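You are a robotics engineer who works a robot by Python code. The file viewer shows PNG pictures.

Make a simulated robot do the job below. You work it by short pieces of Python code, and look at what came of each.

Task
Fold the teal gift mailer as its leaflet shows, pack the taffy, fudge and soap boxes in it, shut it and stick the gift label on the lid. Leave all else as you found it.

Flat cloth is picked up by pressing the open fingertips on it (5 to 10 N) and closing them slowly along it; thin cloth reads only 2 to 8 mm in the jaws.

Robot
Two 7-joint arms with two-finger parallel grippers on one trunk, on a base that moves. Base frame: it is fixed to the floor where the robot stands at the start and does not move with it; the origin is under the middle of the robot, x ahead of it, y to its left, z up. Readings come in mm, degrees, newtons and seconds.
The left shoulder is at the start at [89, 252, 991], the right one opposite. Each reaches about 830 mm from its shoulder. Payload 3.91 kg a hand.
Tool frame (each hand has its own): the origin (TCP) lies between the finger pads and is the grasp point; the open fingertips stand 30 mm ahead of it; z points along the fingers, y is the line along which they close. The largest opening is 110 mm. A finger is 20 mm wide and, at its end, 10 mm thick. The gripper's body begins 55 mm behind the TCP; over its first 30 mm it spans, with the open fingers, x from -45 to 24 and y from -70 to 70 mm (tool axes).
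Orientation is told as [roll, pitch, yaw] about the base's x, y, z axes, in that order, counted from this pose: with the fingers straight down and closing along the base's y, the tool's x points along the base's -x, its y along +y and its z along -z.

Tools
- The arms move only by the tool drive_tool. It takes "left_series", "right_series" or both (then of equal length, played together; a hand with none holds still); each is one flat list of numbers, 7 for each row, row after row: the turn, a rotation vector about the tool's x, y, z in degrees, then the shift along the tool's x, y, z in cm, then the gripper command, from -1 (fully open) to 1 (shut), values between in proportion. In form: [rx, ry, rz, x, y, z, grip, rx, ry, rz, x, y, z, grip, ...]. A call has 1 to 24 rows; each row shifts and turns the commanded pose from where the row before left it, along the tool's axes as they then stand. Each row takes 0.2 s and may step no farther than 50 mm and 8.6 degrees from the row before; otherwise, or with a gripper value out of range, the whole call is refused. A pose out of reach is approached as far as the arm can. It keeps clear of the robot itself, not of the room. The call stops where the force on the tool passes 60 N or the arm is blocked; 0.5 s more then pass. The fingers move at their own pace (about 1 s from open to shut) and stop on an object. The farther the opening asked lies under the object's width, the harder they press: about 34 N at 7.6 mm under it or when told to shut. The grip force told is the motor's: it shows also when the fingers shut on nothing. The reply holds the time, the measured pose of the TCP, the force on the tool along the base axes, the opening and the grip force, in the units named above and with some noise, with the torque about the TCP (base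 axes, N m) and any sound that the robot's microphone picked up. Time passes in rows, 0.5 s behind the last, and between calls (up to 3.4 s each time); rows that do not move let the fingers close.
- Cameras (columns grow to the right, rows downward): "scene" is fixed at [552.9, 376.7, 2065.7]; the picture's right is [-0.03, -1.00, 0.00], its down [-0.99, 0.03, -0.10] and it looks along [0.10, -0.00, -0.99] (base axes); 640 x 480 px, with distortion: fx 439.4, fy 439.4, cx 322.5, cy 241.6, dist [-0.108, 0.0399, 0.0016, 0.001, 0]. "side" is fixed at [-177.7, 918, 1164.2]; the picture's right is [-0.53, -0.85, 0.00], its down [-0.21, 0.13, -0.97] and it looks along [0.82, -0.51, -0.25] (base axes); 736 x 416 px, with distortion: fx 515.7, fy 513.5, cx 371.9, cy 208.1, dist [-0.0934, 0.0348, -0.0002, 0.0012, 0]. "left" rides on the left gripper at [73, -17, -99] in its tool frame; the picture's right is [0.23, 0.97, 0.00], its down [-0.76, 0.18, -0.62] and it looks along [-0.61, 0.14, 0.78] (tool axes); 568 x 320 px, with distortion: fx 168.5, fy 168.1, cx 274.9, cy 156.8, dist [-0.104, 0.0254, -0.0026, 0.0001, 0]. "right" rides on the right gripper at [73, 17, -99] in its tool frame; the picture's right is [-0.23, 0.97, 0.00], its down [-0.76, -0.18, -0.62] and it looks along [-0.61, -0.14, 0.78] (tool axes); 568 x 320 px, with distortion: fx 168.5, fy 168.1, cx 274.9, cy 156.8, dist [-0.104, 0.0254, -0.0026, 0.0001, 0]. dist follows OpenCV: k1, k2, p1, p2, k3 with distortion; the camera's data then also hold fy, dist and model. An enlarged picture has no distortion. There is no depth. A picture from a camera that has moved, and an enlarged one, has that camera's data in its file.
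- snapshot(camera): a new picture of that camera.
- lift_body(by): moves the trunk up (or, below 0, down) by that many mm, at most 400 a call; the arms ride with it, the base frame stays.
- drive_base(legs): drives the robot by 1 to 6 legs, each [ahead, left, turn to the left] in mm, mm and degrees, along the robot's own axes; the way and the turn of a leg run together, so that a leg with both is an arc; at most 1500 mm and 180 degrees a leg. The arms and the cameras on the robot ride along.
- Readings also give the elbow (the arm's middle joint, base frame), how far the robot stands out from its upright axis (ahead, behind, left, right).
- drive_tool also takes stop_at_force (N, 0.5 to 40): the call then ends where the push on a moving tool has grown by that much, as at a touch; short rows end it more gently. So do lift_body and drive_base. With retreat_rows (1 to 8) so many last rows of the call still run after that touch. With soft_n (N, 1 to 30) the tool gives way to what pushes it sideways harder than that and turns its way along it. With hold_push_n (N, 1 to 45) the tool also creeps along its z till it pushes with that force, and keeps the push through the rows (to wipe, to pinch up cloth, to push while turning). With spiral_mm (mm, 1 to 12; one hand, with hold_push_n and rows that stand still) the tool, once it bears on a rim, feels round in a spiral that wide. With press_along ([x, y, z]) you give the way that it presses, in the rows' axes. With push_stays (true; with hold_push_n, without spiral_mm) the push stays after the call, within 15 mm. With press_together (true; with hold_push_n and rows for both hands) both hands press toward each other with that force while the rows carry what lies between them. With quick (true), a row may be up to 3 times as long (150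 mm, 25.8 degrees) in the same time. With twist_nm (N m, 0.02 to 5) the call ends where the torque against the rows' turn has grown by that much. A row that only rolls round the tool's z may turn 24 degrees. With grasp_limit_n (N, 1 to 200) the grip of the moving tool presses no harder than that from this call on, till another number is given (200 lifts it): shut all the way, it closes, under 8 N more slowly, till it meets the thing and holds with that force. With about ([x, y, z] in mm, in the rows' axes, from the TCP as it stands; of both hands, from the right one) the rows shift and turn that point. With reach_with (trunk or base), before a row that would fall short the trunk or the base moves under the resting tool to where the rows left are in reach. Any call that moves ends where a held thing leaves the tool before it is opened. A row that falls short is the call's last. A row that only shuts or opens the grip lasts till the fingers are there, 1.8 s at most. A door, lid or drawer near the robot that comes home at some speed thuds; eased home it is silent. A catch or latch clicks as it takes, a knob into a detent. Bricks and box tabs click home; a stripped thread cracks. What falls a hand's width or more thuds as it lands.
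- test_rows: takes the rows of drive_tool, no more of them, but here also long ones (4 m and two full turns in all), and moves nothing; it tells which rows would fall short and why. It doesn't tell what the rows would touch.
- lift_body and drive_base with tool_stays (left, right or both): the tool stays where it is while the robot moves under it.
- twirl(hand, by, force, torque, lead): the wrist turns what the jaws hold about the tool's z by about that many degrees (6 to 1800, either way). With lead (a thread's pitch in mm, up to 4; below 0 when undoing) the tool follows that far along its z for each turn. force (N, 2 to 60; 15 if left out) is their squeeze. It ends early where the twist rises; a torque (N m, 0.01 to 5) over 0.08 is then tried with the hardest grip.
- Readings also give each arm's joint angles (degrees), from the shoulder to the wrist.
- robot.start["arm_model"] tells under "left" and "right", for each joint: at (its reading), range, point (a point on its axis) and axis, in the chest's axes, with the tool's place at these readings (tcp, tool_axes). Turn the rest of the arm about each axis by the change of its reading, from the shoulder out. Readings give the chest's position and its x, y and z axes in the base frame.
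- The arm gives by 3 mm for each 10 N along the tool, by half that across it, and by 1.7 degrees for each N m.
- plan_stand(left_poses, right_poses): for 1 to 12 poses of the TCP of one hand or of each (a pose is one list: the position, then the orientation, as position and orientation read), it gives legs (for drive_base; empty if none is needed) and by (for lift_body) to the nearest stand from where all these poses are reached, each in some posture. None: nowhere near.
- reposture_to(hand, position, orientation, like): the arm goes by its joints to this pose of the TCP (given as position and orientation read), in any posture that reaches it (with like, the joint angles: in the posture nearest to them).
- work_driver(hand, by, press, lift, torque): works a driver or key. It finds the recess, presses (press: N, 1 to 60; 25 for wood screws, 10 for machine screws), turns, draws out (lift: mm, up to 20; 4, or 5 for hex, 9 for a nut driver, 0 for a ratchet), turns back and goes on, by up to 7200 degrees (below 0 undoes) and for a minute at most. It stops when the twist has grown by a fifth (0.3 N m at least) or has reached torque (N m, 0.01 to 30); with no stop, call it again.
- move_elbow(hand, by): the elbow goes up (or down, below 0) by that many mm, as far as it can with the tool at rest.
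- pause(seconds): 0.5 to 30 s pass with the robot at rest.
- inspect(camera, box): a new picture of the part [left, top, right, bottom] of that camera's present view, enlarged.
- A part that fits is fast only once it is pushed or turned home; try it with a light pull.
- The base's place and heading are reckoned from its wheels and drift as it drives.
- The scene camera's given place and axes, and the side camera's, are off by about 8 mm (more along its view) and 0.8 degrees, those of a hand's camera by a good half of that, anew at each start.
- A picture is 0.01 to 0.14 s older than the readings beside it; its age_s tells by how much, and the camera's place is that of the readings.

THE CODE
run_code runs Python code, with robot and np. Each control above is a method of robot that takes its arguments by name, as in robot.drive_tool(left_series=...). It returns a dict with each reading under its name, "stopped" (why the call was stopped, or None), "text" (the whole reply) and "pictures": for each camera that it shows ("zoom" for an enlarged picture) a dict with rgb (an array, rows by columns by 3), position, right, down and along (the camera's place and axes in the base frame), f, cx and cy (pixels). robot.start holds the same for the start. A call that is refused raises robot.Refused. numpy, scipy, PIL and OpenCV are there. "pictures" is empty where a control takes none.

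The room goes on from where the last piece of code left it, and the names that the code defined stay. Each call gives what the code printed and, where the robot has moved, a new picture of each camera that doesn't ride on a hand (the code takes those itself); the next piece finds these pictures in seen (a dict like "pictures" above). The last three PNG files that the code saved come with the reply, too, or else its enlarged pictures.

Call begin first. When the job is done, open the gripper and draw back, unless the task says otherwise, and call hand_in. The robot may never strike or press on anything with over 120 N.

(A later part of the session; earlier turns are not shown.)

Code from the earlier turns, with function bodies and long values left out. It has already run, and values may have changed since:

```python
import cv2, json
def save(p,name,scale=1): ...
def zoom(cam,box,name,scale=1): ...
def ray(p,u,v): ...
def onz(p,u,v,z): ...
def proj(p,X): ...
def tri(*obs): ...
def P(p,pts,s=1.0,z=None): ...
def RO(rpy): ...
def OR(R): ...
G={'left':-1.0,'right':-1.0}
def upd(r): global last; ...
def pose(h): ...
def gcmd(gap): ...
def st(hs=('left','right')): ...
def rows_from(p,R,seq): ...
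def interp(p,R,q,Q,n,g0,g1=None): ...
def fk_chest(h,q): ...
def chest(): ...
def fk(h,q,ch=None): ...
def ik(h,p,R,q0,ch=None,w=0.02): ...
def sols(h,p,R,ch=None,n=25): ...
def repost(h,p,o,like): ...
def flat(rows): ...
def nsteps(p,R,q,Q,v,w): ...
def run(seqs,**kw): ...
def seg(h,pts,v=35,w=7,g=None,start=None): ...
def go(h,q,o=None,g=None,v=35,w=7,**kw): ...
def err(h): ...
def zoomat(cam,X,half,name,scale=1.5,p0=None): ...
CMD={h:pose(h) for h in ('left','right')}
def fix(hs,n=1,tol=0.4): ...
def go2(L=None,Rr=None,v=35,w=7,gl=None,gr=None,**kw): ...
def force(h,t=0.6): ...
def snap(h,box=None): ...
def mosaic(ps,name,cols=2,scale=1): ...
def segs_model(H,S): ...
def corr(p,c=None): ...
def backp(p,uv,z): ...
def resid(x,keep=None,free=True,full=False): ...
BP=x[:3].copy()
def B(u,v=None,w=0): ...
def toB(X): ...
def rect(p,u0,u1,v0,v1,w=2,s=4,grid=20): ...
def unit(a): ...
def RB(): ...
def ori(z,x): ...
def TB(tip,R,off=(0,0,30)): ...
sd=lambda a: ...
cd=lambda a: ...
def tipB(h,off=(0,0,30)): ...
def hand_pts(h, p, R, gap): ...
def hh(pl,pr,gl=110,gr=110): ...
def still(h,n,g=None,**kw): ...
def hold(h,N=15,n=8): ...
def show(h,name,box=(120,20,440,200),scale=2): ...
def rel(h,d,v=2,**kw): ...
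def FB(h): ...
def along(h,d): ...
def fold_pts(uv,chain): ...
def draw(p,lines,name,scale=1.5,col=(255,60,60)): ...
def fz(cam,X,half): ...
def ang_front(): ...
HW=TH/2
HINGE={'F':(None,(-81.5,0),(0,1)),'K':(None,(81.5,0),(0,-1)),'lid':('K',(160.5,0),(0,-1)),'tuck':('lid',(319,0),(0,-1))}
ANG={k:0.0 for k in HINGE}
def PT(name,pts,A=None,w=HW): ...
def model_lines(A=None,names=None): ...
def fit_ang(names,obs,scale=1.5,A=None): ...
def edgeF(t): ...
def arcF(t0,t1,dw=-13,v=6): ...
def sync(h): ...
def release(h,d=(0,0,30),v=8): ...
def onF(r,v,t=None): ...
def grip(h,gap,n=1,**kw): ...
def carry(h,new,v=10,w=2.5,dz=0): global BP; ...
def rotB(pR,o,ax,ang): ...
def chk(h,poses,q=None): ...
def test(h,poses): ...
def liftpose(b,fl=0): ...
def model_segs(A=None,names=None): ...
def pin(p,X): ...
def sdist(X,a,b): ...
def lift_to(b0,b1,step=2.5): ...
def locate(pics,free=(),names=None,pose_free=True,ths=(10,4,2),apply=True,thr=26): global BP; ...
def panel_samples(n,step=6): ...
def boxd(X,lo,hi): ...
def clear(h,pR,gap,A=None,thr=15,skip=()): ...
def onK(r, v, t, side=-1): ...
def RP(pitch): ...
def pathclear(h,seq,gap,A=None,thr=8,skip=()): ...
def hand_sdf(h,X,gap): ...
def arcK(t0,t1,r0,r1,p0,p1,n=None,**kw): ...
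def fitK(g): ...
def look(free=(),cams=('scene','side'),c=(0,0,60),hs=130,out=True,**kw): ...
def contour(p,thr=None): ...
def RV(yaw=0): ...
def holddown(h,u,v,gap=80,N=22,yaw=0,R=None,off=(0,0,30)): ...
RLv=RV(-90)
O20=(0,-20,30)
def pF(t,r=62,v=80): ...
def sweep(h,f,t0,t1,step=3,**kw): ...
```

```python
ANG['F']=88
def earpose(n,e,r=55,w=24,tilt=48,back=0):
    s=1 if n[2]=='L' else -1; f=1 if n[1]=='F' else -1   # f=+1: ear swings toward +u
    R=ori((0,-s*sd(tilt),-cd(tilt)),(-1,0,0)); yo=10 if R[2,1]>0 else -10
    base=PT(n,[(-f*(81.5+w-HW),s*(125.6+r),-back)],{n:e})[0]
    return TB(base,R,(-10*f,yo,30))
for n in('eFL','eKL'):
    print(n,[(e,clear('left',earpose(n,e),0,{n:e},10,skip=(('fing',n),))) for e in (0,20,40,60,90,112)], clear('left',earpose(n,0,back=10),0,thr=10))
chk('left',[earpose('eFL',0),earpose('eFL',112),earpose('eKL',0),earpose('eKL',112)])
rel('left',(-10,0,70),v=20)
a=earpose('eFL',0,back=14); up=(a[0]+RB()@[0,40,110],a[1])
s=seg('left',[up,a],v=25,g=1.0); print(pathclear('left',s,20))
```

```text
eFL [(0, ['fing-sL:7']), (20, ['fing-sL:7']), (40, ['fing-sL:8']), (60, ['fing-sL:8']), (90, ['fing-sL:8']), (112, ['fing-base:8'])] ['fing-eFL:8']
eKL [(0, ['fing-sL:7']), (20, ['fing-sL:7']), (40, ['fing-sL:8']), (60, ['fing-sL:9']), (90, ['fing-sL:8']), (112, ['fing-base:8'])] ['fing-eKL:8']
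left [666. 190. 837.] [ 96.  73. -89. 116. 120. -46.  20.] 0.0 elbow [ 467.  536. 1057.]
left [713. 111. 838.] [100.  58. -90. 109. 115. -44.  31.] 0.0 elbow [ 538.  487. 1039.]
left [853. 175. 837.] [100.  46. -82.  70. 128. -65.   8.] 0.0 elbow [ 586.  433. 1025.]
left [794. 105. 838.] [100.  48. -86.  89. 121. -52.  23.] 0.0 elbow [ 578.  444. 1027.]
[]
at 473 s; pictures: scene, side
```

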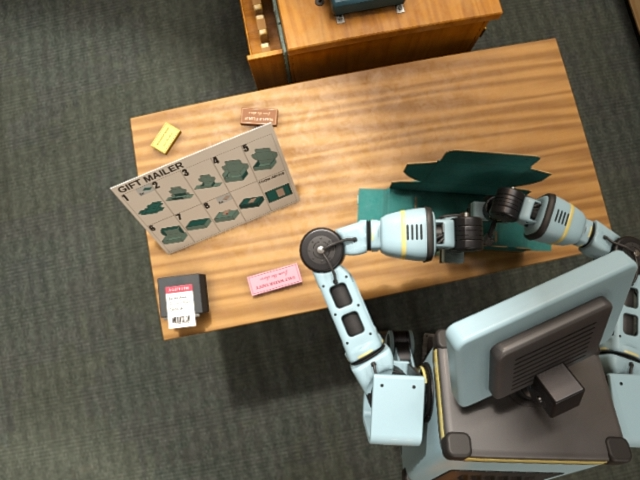

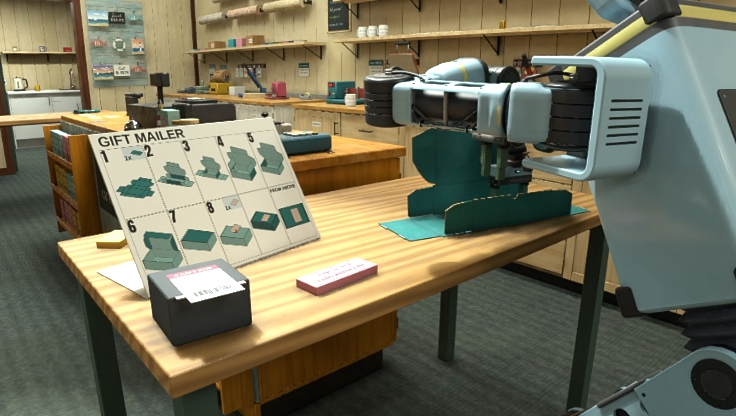

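```python
run({'left':s}); fix('left')
n='eFL'; f=lambda e: earpose(n,e)
go('left',*f(0),v=4); 
for a,b in((0,20),(20,60),(60,111)):
    sweep('left',f,a,b,step=4); print(b,FB('left'))
fix('left'); force('left',15); ANG[n]=111; look([n,'F'],c=(-40,100,40),hs=80,out=False)
sweep('left',f,111,60,step=6); ANG[n]=86; ps=look([n,'F'],c=(-40,100,40),hs=80)
```

```text
20 [-2.6 -0.1  0. ]
60 [ 0.   2.2 -0.6]
111 [-0.6  2.6  1.5]
locate d [-0.56, 0.8, -0.29, 6.11, 2.9] n [425, 481] med [0.55, 0.59]
[742.5 -26.   -4.8] {'eFL': np.float64(117.1), 'F': np.float64(90.9)}
locate d [0.24, 0.16, 0.02, 9.68, -0.8] n [485, 397] med [0.53, 0.62]
[742.7 -25.9  -4.8] {'eFL': np.float64(95.7), 'F': np.float64(90.1)}
at 504 s; pictures: scene, side, a.png, b.png
```

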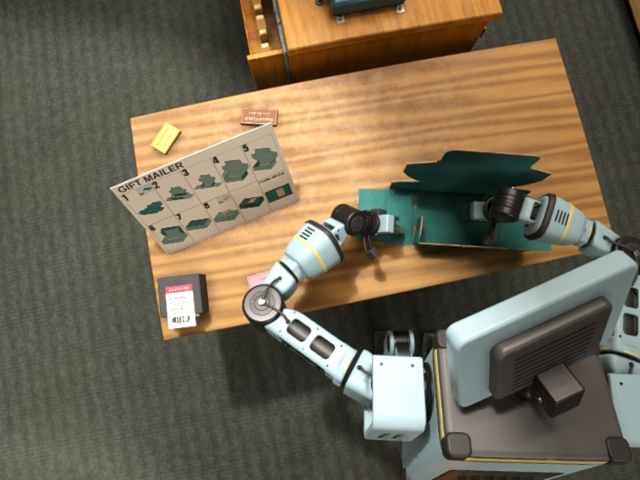

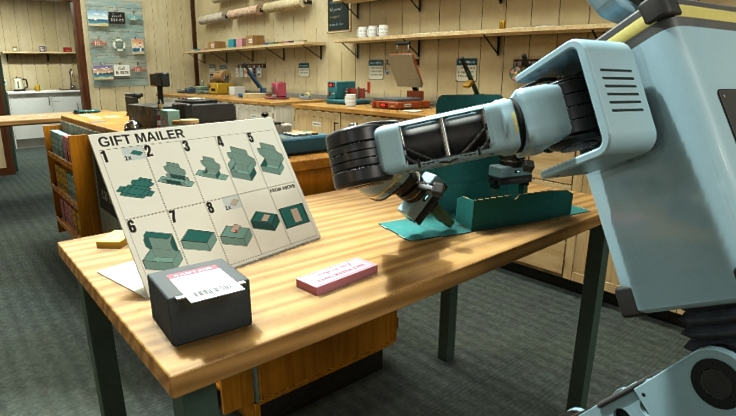

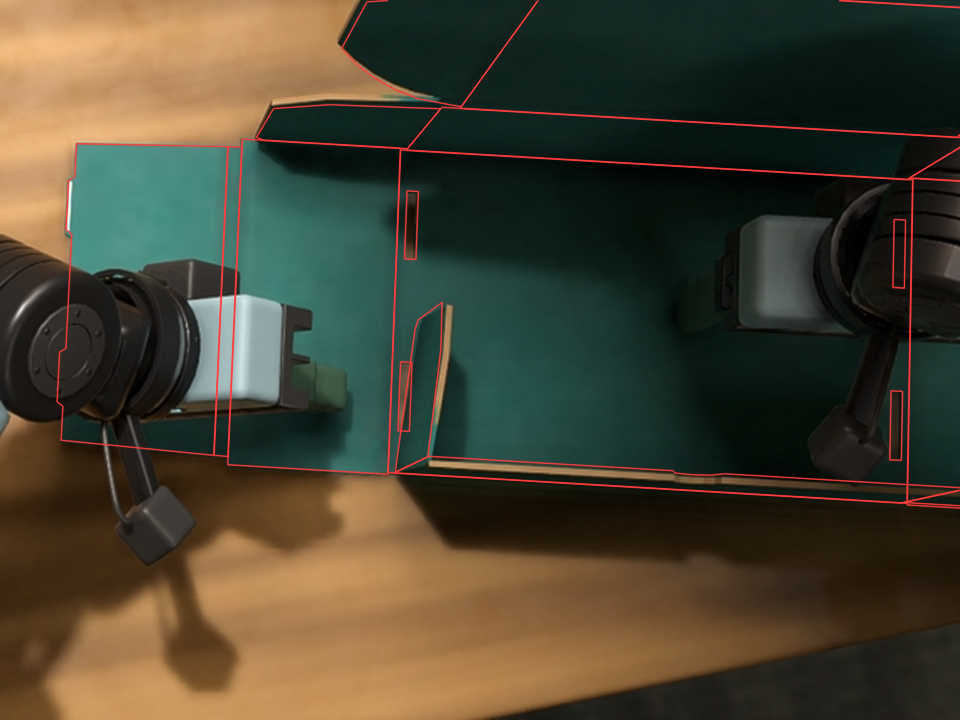

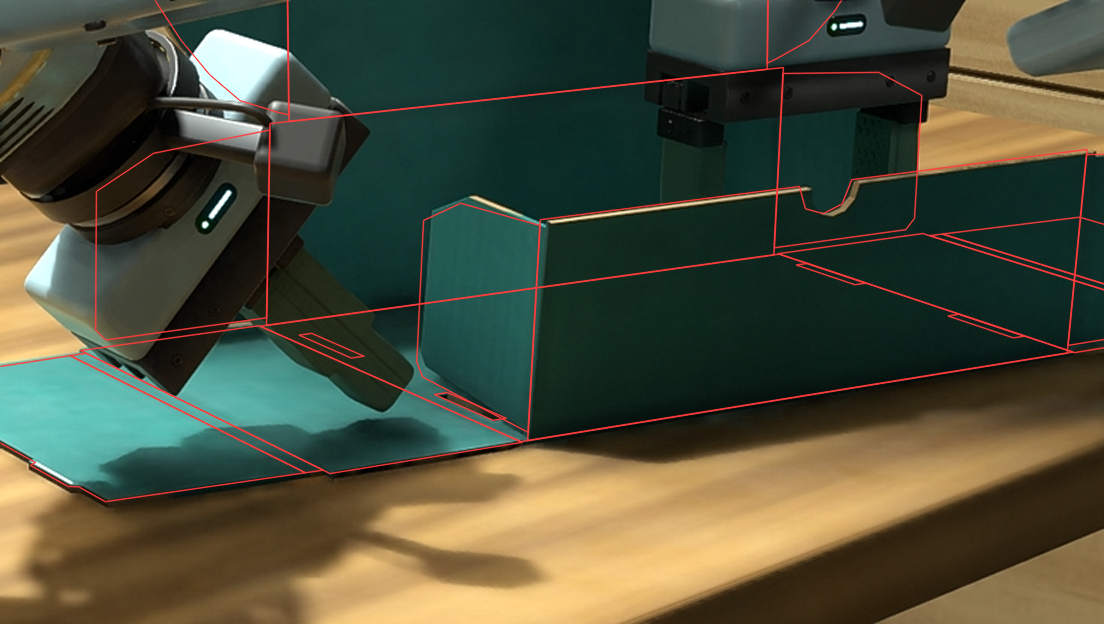

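```python
for n in('L','R'):
    s_=1 if n=='L' else -1
    HINGE['eF'+n]=('F',(0,s_*124.6),(s_,0)); HINGE['eK'+n]=('K',(0,s_*124.6),(s_,0))
ANG['eFL']=97; ANG['F']=89
def touch(n,fp,R,A=None,side=-1,back=0,gap=0,which=0):
    """fingertip touching panel n at flat point fp; side=-1 outer face, +1 inner; which: 0 both fingers, +-1 the finger at tool +-y"""
    X=PT(n,[(fp[0],fp[1],HW),(fp[0],fp[1],HW+side)],A); nn=X[1]-X[0]; Rb=RB().T@R
    yc=which*(gap/2+5); hy=5 if which else gap/2+10
    h=10*abs(Rb[:,0]@nn)+hy*abs(Rb[:,1]@nn)
    return TB(X[0]+nn*(HW+h+back),R,(0,yc,30))
def earpose(n,e,r=52,w=20,tilt=48,back=0):
    s=1 if n[2]=='L' else -1; f=1 if n[1]=='F' else -1
    R=ori((0,-s*sd(tilt),-cd(tilt)),(-1,0,0))
    return touch(n,(-f*(81.5+w-HW),s*(124.6+r)),R,{n:e},back=back)
n='eKL'
print([(e,clear('left',earpose(n,e),0,{n:e},8)) for e in (0,20,40,60,90,112)])
a=earpose(n,0,back=14); out=(a[0]+RB()@[0,50,20],a[1]); c=CMD['left']; out0=(c[0]+RB()@[0,70,20],c[1])
s=seg('left',[out0,out,a],v=25); bad=pathclear('left',s,0,thr=5); print(bad); assert not bad
run({'left':s}); fix('left'); f=lambda e: earpose(n,e)
go('left',*f(0),v=4); sweep('left',f,0,109,step=4); print(FB('left'))
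fix('left'); force('left',15); ANG[n]=109; look([n,'K','lid'],c=(0,100,40),hs=80,out=False)
sweep('left',f,109,60,step=6); ANG[n]=86; ps=look([n,'K','lid','eFL'],c=(0,100,40),hs=80)
```

```text
[(0, ['fing-eKL:-2']), (20, ['fing-eKL:0']), (40, ['fing-eKL:1']), (60, ['fing-eKL:1']), (90, ['fing-eKL:0']), (112, ['fing-eKL:1'])]
[]
[-0.9  0.8  1.8]
locate d [0.97, 0.29, 0.21, 5.69, 0.07, 4.32] n [594, 525] med [0.49, 0.66]
[743.7 -25.6  -4.6] {'eKL': np.float64(114.7), 'K': np.float64(88.0), 'lid': np.float64(1.3)}
locate d [-0.21, -1.31, 0.04, 2.2, -1.67, -0.41, 1.87] n [640, 560] med [0.61, 0.69]
[743.5 -26.9  -4.6] {'eKL': np.float64(88.2), 'K': np.float64(86.4), 'lid': np.float64(0.9), 'eFL': np.float64(98.9)}
at 534 s; pictures: scene, side, a.png, b.png
```

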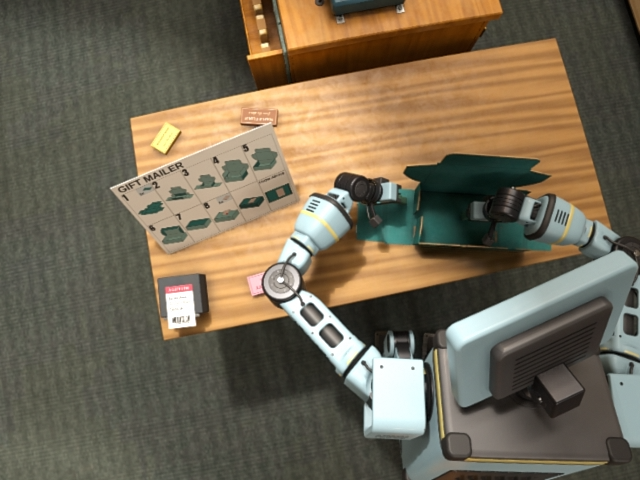

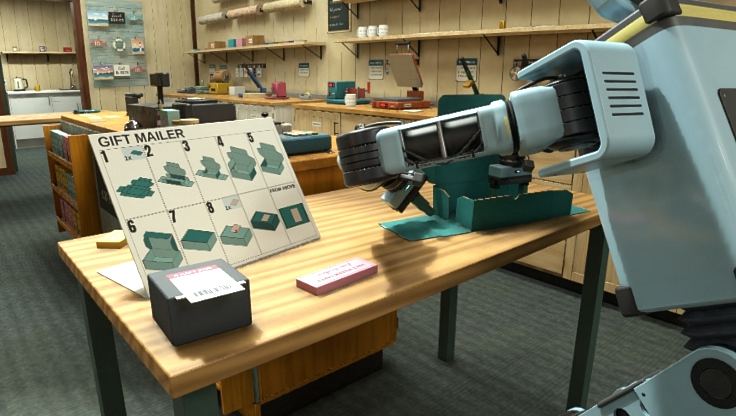

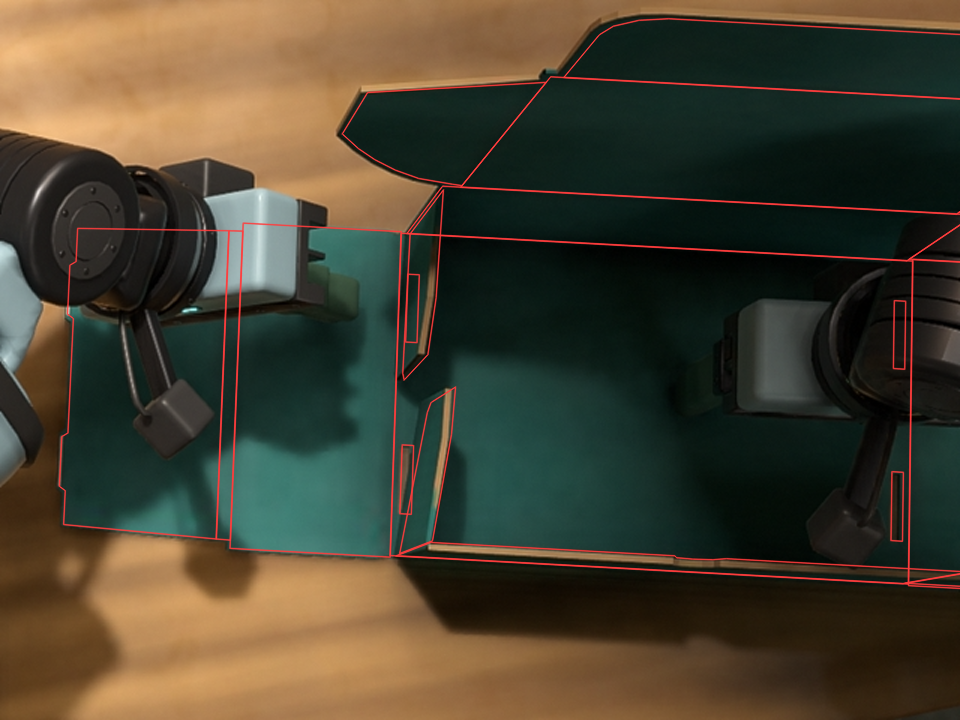

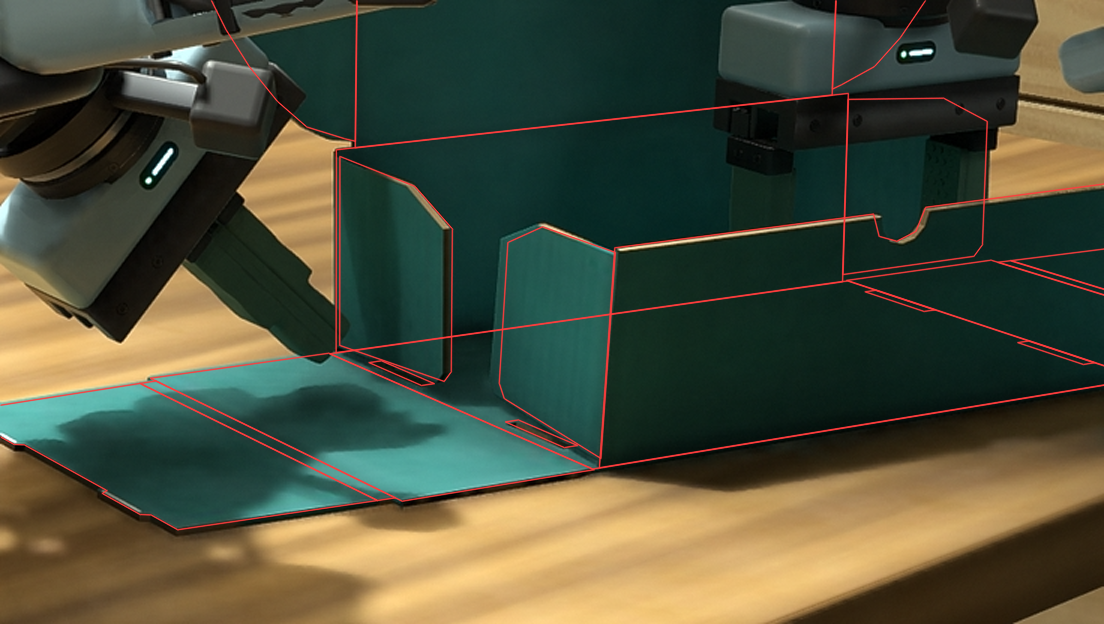

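```python
ANG['eKL']=87; ANG['eFL']=96.5; ANG['K']=87; ANG['lid']=-1; BP[1]=-26.3
c=CMD['left']; Rv=RV(0)
def earin(n,e,r=55,w=25,back=0):
    s=1 if n[2]=='L' else -1; f=1 if n[1]=='F' else -1
    return touch(n,(-f*(81.5+w-HW),s*(124.6+r)),Rv,{n:e},side=1,back=back)
a=earin('eFL',96.5,back=10)
s=seg('left',[(c[0]+RB()@[-40,30,20],c[1]),TB((-30,170,110),Rv),(a[0]+[0,0,85],Rv)],v=25); bad=pathclear('left',s,0,thr=5); print(bad); assert not bad
run({'left':s}); pA=snap('left',[150,40,390,180]); draw(pA,model_lines(),'a.png',2)
go('left',*a,v=15); fix('left'); f=lambda e: earin('eFL',e)
go('left',*f(96),v=4); sweep('left',f,96,66,step=4); fix('left'); force('left',15); print(FB('left')); sweep('left',f,66,102,step=6)
rel('left',(0,0,85),v=20); ANG['eFL']=88
pB=snap('left',[150,40,390,180]); _=draw(pB,model_lines(),'b.png',2)
p=fz('side',B(0,100,40),70); _=draw(p,model_lines(),'c.png',1.5)
```

```text
[]
[ 0.6  0.5 -0.2]
at 562 s; pictures: scene, side, a.png, b.png, c.png
```

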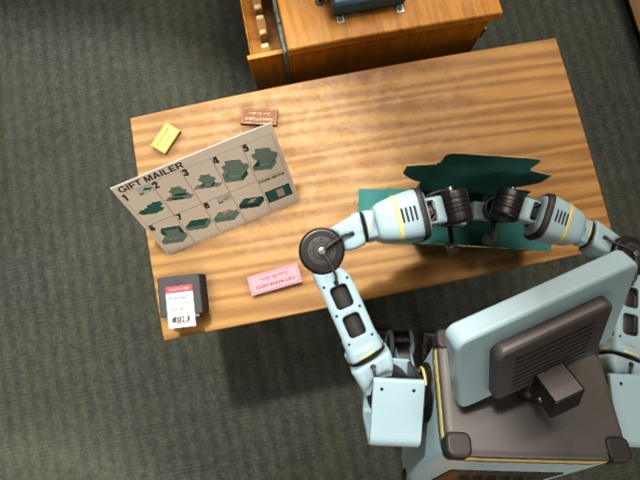

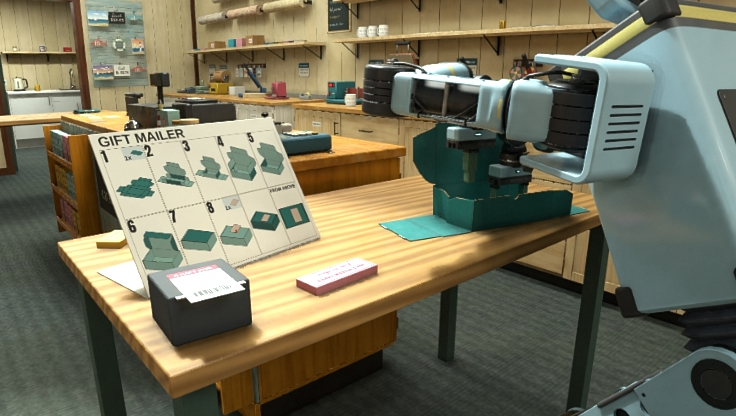

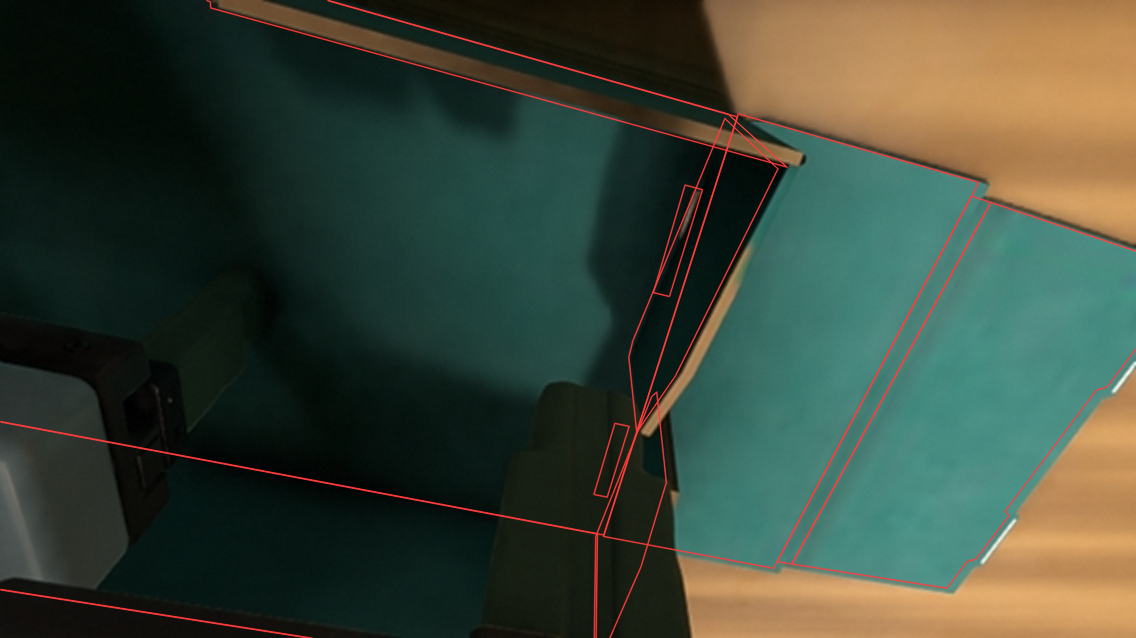

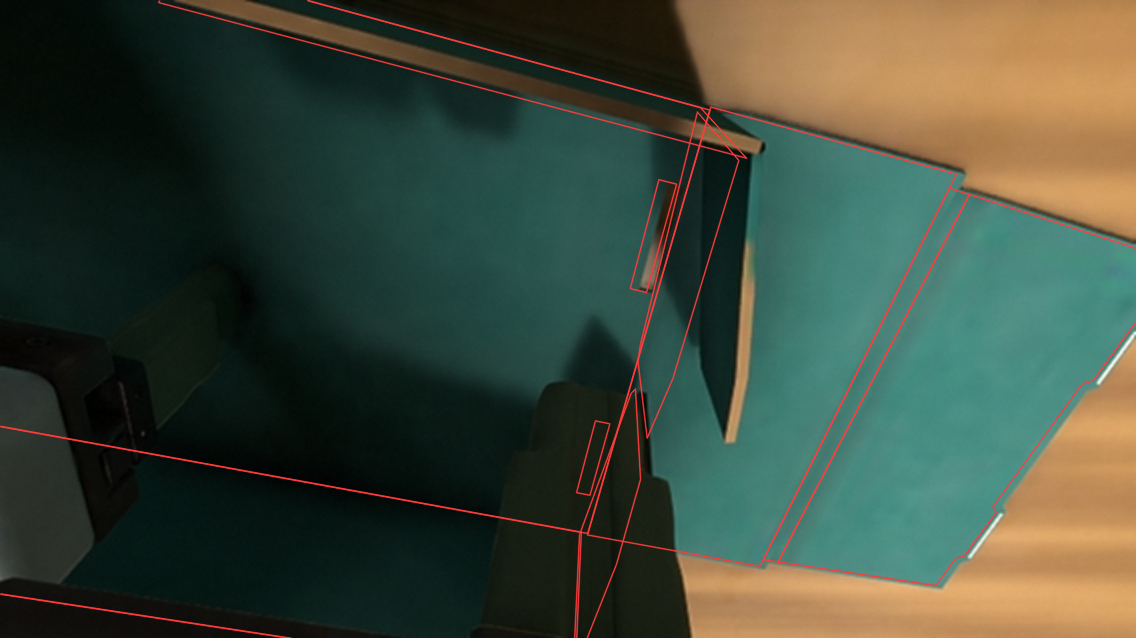

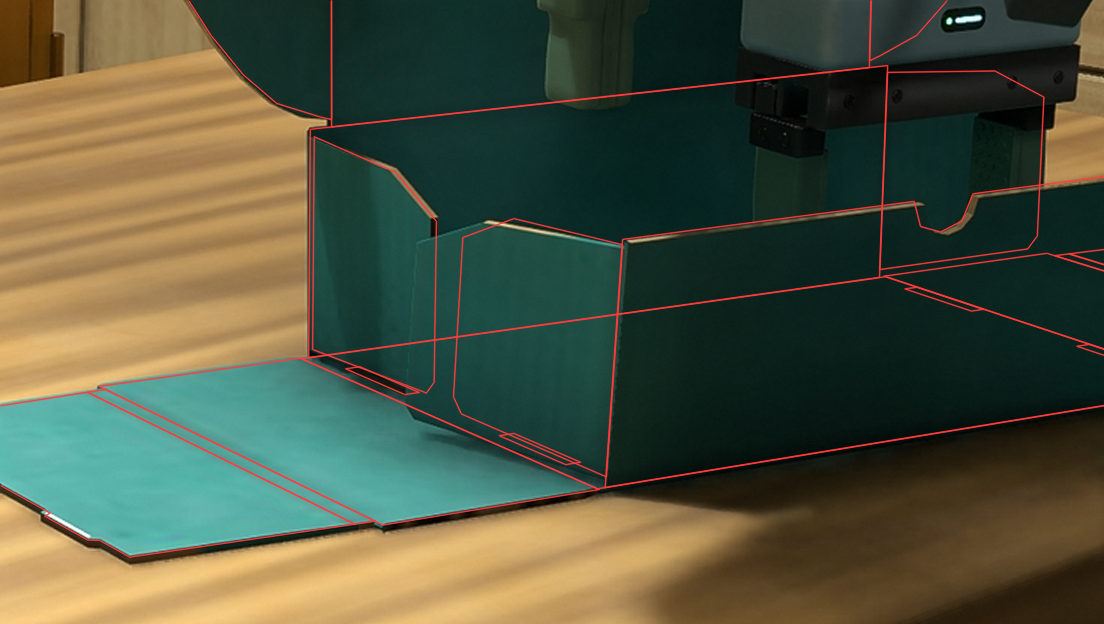

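```python
BP[1]+=1.0; ANG['eFL']=72
n='eFL'; f=lambda e: earpose(n,e); a=f(50)
s=seg('left',[TB((-30,180,110),Rv),(a[0]+RB()@[0,30,60],a[1]),a],v=25); bad=pathclear('left',s,0,thr=5); print(bad); assert not bad
run({'left':s}); fix('left'); sweep('left',f,50,108,step=4); fix('left'); force('left',15); sweep('left',f,108,60,step=6)
ANG[n]=86; c=CMD['left']
s=seg('left',[(c[0]+RB()@[0,30,60],c[1]),TB((20,200,130),RV(-90))],v=25,g=-1); bad=pathclear('left',s,110,thr=5); print(bad); 
run({'left':seg('left',[(c[0]+RB()@[0,30,60],c[1]),TB((0,200,130),RV(-90))],v=25)}); grip('left',110)
pB=snap('left',[150,40,390,180]); _=draw(pB,model_lines(),'b.png',2)
p=fz('side',B(0,100,40),70); _=draw(p,model_lines(),'c.png',1.5)
```

```text
[]
[(0, ['fing-sL:-0', 'fing-pL:-5', 'fing-iL:-5']), (17, ['fing-fL:3', 'body-fL:3'])]
at 593 s; pictures: scene, side, b.png, c.png
```

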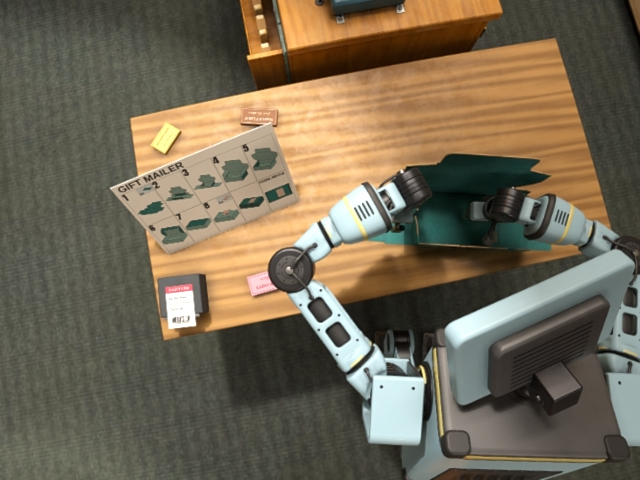

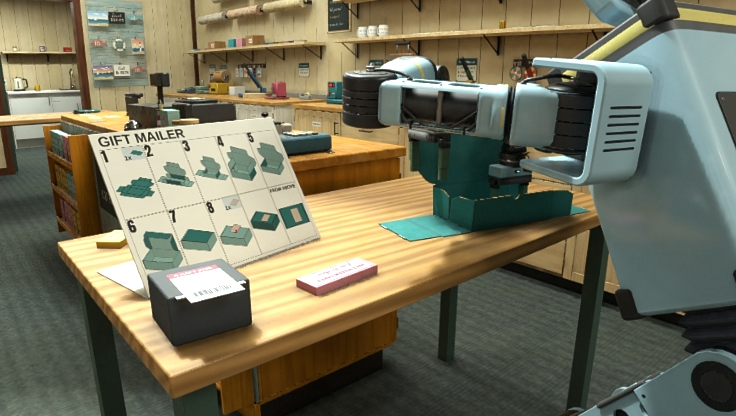

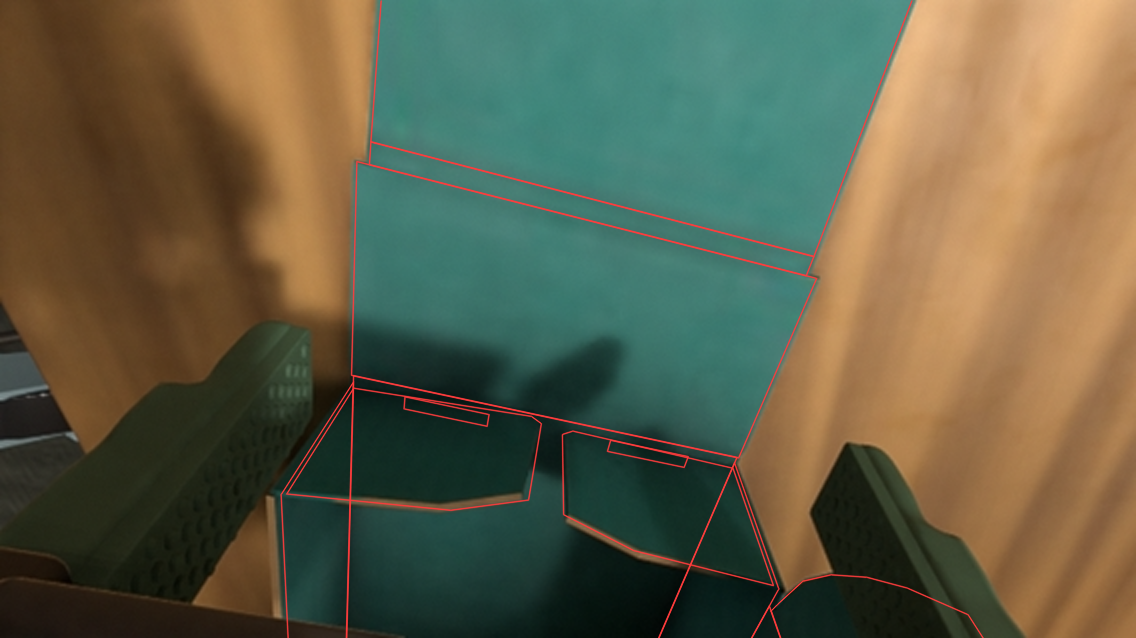

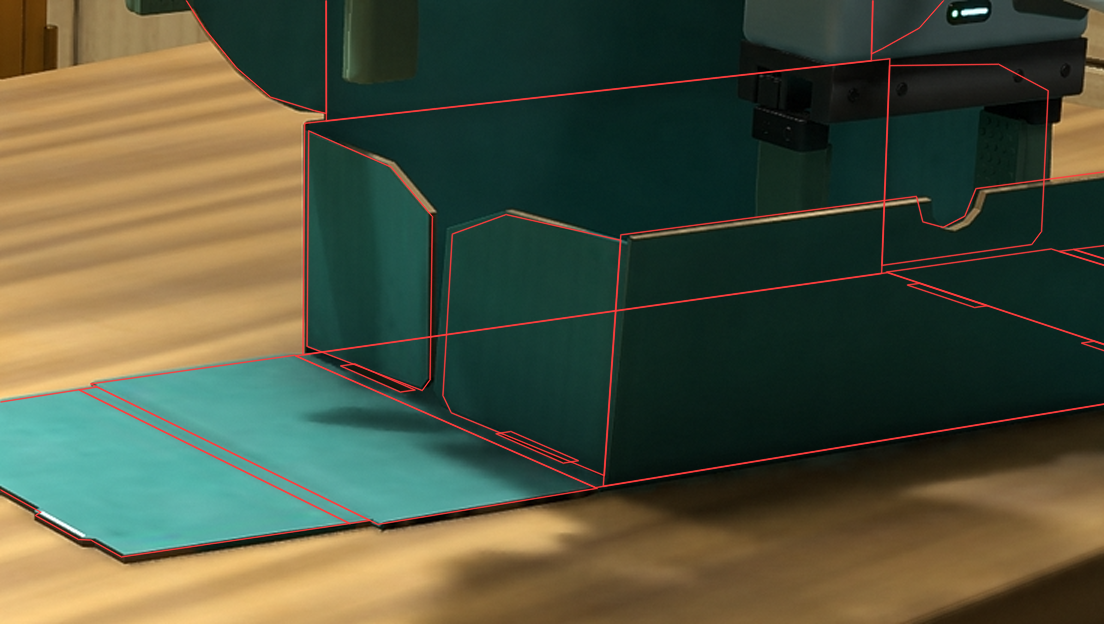

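```python
ANG['eFL']=85; ANG['F']=87
release('right',(0,0,25)); rel('right',(-10,0,105),v=20); go('right',*TB((-30,-220,130),RV(0)),g=1.0)
go('left',*TB((-10,200,130),RV(0)),g=gcmd(80))
ps=look([],out=False)
holddown('left',8,62)
ps=look([],out=False)
def fold_ear(h,n,tgt=108):
    s_=1 if n[2]=='L' else -1; f=lambda e: earpose(n,e); a=earpose(n,0,back=14); c=CMD[h]
    if n[1]=='F': way=[(a[0]+RB()@[0,40*s_,110],a[1]),a]
    else: way=[(c[0]+RB()@[0,70*s_,20],c[1]),(a[0]+RB()@[0,50*s_,20],a[1]),a]
    s=seg(h,way,v=25,g=1.0); bad=pathclear(h,s,0,thr=5); assert not bad,bad
    run({h:s}); fix(h); go(h,*f(0),v=4); sweep(h,f,0,tgt,step=4); fix(h); force(h,15); sweep(h,f,tgt,60,step=6); ANG[n]=86
fold_ear('right','eFR'); fold_ear('right','eKR',109)
c=CMD['right']; run({'right':seg('right',[(c[0]+RB()@[0,-30,60],c[1]),TB((-5,-210,130),RV(90))],v=25)}); grip('right',100)
pB=snap('right',[160,40,400,180]); _=draw(pB,model_lines(),'b.png',2)
```

```text
locate d [0.75, -1.18, 0.08] n [165, 453] med [0.7, 0.58]
[744.2 -26.5  -4.5] {}
hold [ 7.9 60.8  2.2] [-2.7  3.1 19.6]
locate d [-0.67, 0.14, 0.13] n [195, 465] med [0.9, 0.47]
[743.5 -26.3  -4.4] {}
at 673 s; pictures: scene, side, b.png
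```

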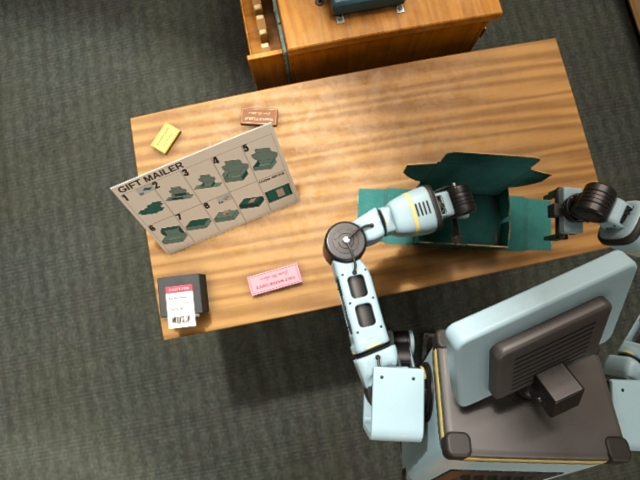

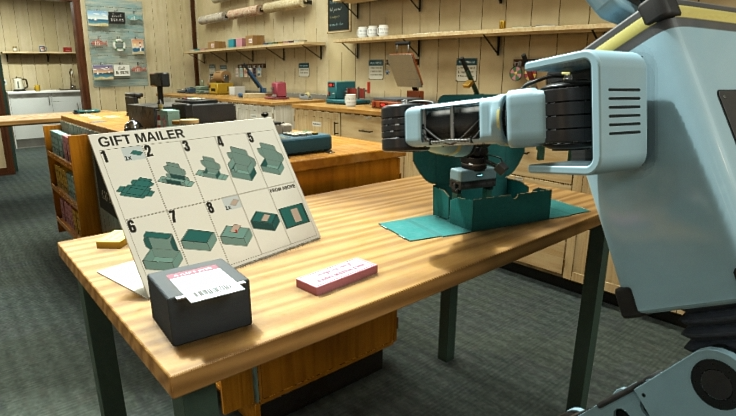

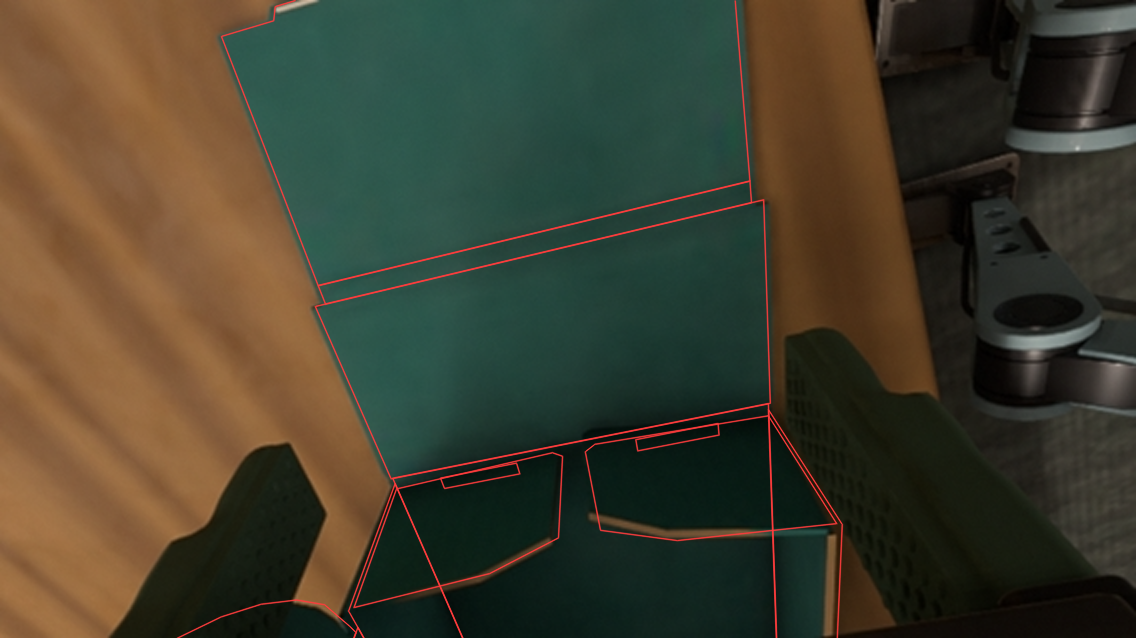

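```python
ANG['eFR']=82; ANG['eKR']=85; ANG['F']=88.5
def wing_lift(h,s,tmax=75,push=6):
    R=ori((0,-s*sd(2),-cd(2)),(-1,0,0)); O=(0,55*s,30)
    go(h,*TB((0,s*297,70),R,O),g=-1); go(h,*TB((0,s*297,8),R,O),v=15); fix(h)
    rel(h,(0,0,-12),v=1.5,stop_at_force=4); rel(h,(0,0,-0.6)); print(tipB(h,O),FB(h))
    still(h,14,hold_push_n=push,press_along=along(h,(0,-s,0))); sync(h); print(tipB(h,O),FB(h))
    def ang():
        t=tipB(h,O); return np.degrees(np.arctan2(t[2],s*t[1]-128.5)),np.hypot(t[2],s*t[1]-128.5)
    for dt in (3,5,7,10,12,12,12,12,12):
        th,rad=ang()
        if th>tmax-2: break
        t1=min(th+dt,tmax); tm=(th+t1)/2; d=np.array([0,s*rad*(cd(t1)-cd(th)),rad*(sd(t1)-sd(th))])
        rel(h,d,v=4,hold_push_n=push if th<10 else 4,press_along=along(h,(0,-s*cd(tm),-sd(tm)))); sync(h)
        th,rad=ang(); F=-FB(h); F[1]*=-s; print(round(th,1),round(rad,1),'Ft',round(F[1]*sd(th)+F[2]*cd(th),1),'Fn',round(F[1]*cd(th)-F[2]*sd(th),1))
        if rad<156: print('slipped?'); break
    return R,O
Rw,Ow=wing_lift('right',-1,65)
ANG['sR']=65; p=snap('right',[120,20,440,200]); _=draw(p,model_lines(),'a.png',2)
```

```text
STOPPED: stopped in row 7 (right hand): the force on the tool changed by as much as was asked; the commanded pose now lies on the row's line, as far along as the tool got
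[  -1.2 -297.1   -0.4] [-2.7 -0.1  4.1]
[  -1.  -289.1    1.1] [ 1.1 -4.4  0.9]
2.3 161.9 Ft 1.0 Fn 5.4
7.8 160.9 Ft 1.2 Fn 4.7
15.0 158.9 Ft 1.4 Fn 4.2
25.0 154.3 Ft 0.0 Fn -0.5
slipped?
at 689 s; pictures: scene, side, a.png
```

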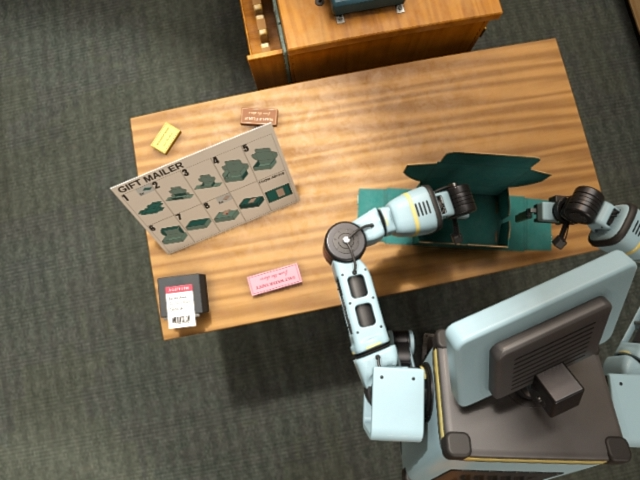

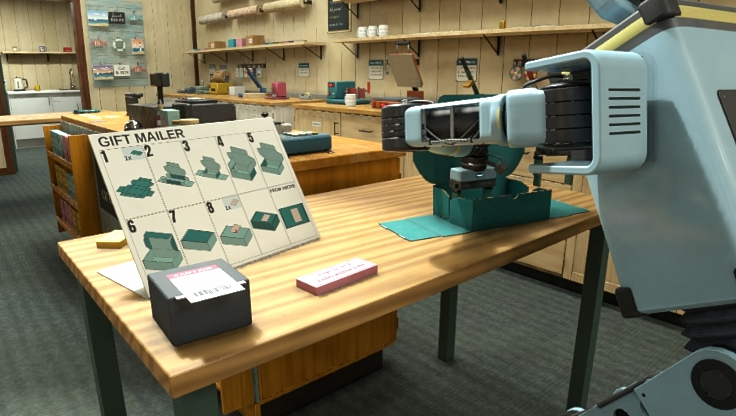

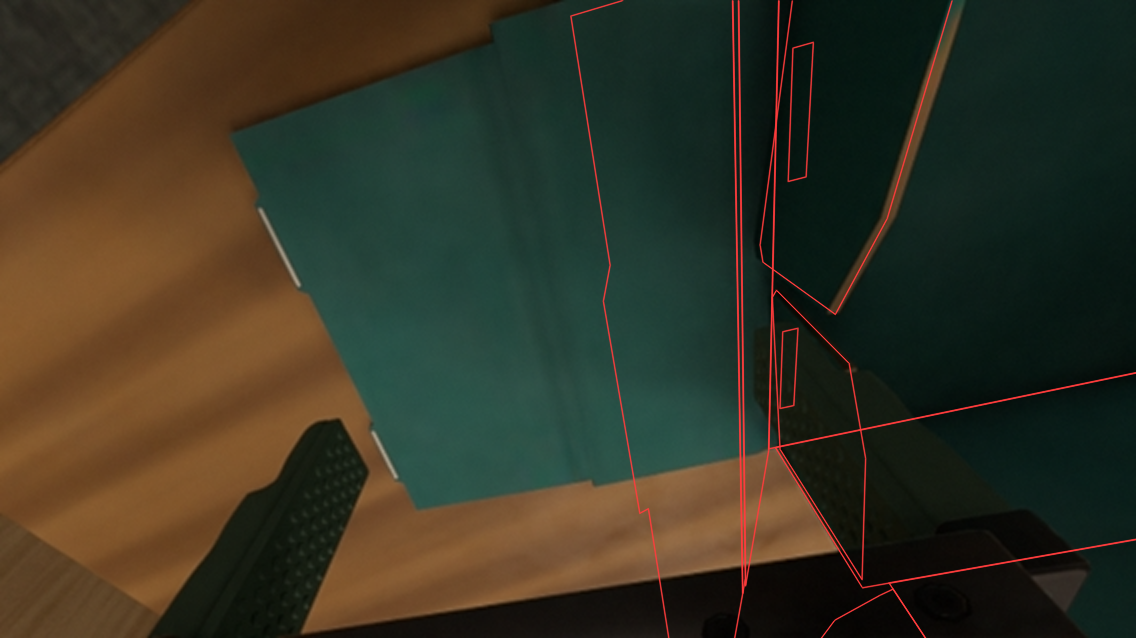

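```python
ANG['sR']=0
p=snap('right',[120,20,440,200]); locate([p],free=['sR','pR'],names=['sR','pR','iR','base'],apply=False)
def wing_catch(h,s,push=6):
    R=ori((0,-s*sd(1.8),-cd(1.8)),(-1,0,0)); O=(0,55*s,30)
    go(h,*TB((0,s*296,max(20,tipB(h,O)[2])),R,O),g=-1); go(h,*TB((0,s*296,8),R,O),v=15); fix(h)
    rel(h,(0,0,-12),v=1.5,stop_at_force=4); rel(h,(0,0,-1.0)); print(tipB(h,O),FB(h))
    for i in range(14):
        rel(h,(0,-s*1.0,0)); F=FB(h); print('  ',tipB(h,O),F)
        if s*tipB(h,O)[1]<292 and s*F[1]>push+0.6*max(0,F[2]): break
    return R,O
Rw,Ow=wing_catch('right',-1)
p=snap('right',[200,100,300,190]); save(p,'a.png',2)
```

```text
locate d [-1.06, 1.14, -0.23, 0.1, 0.04] n [174] med [0.15]
[  -1.3 -295.2   -0.7] [-2.9 -0.5  5.9]
   [  -1.1 -295.3   -0.5] [-3.   0.2  5.3]
   [  -1.1 -295.3   -0.5] [-2.8 -1.5  4.7]
   [  -0.7 -293.4   -0.8] [-2.3 -5.7  8.4]
   [   1.3 -292.4    0.5] [-3.  -5.   7.8]
   [   1.3 -292.4    0.4] [-2.7 -4.9  8.3]
   [   0.8 -292.2   -0.5] [-0.1 -4.4  4.7]
   [   0.7 -292.2   -0.5] [-4.3 -4.8  6.9]
   [   0.9 -291.6   -0.6] [-1.1 -6.1  8. ]
   [  -0.6 -289.1    0.3] [ 0.3 -5.3  5.2]
   [  -0.6 -289.     0.4] [-1.4 -9.2  6.3]
   [  -0.5 -289.     0.5] [ -1.8 -12.4   7. ]
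at 697 s; pictures: scene, side, a.png
```

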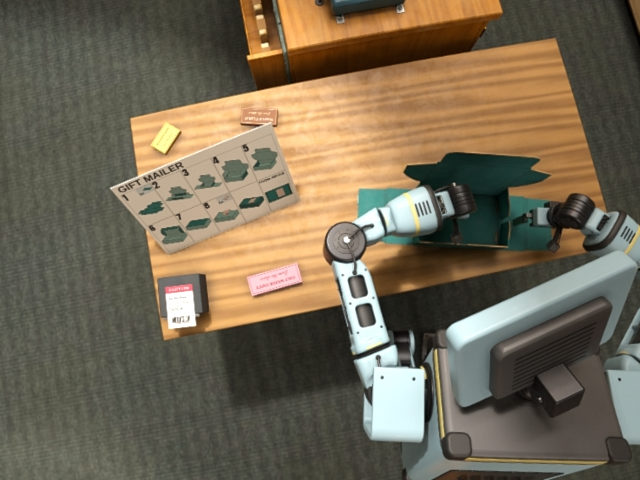

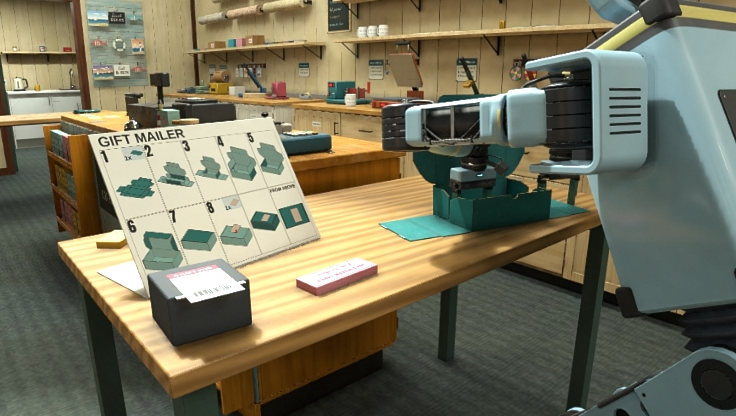

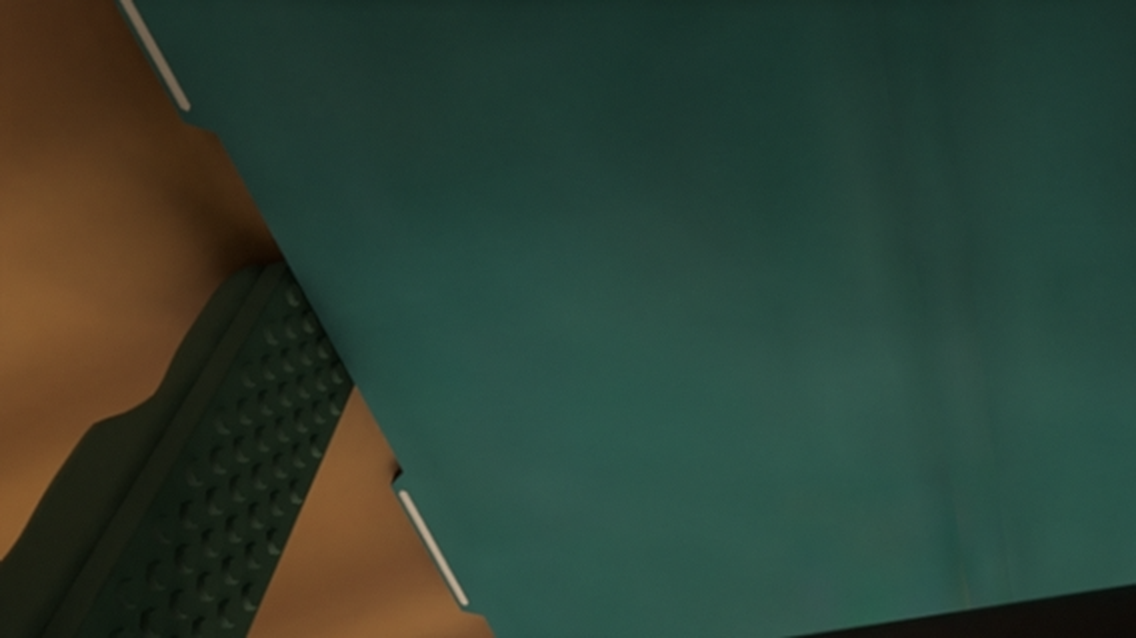

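```python
def wing_arc(h,s,R,O,ths=(0.8,2,4,7,10,14,18,23,28,33,38,43,48,52,55)):
    p,Rc=CMD[h]; t=toB(p+Rc@np.array(O,float)); r0=s*t[1]-128.5; print('cmd tip',t)
    seq=[]
    for th in ths:
        r=r0-np.interp(th,[0,15,55],[0,3.5,7]); seq.append((B(t[0],s*(128.5+r*cd(th)),t[2]*max(0,1-th/4)+r*sd(th))-Rc@np.array(O,float),Rc,G[h]))
    run({h:seq}); print(tipB(h,O),FB(h))
wing_arc('right',-1,Rw,Ow)
ANG['sR']=40; ANG['pR']=15; ANG['iR']=15
p=snap('right',[120,20,440,200]); _=draw(p,model_lines(),'a.png',2)
p2=fz('scene',B(0,-150,60),80); _=draw(p2,model_lines(),'b.png',1.5)
```

```text
cmd tip [   0. -285.   -5.]
[  -1.1 -211.8  126.1] [-0.8  0.8 -0.6]
at 701 s; pictures: scene, side, a.png, b.png
```

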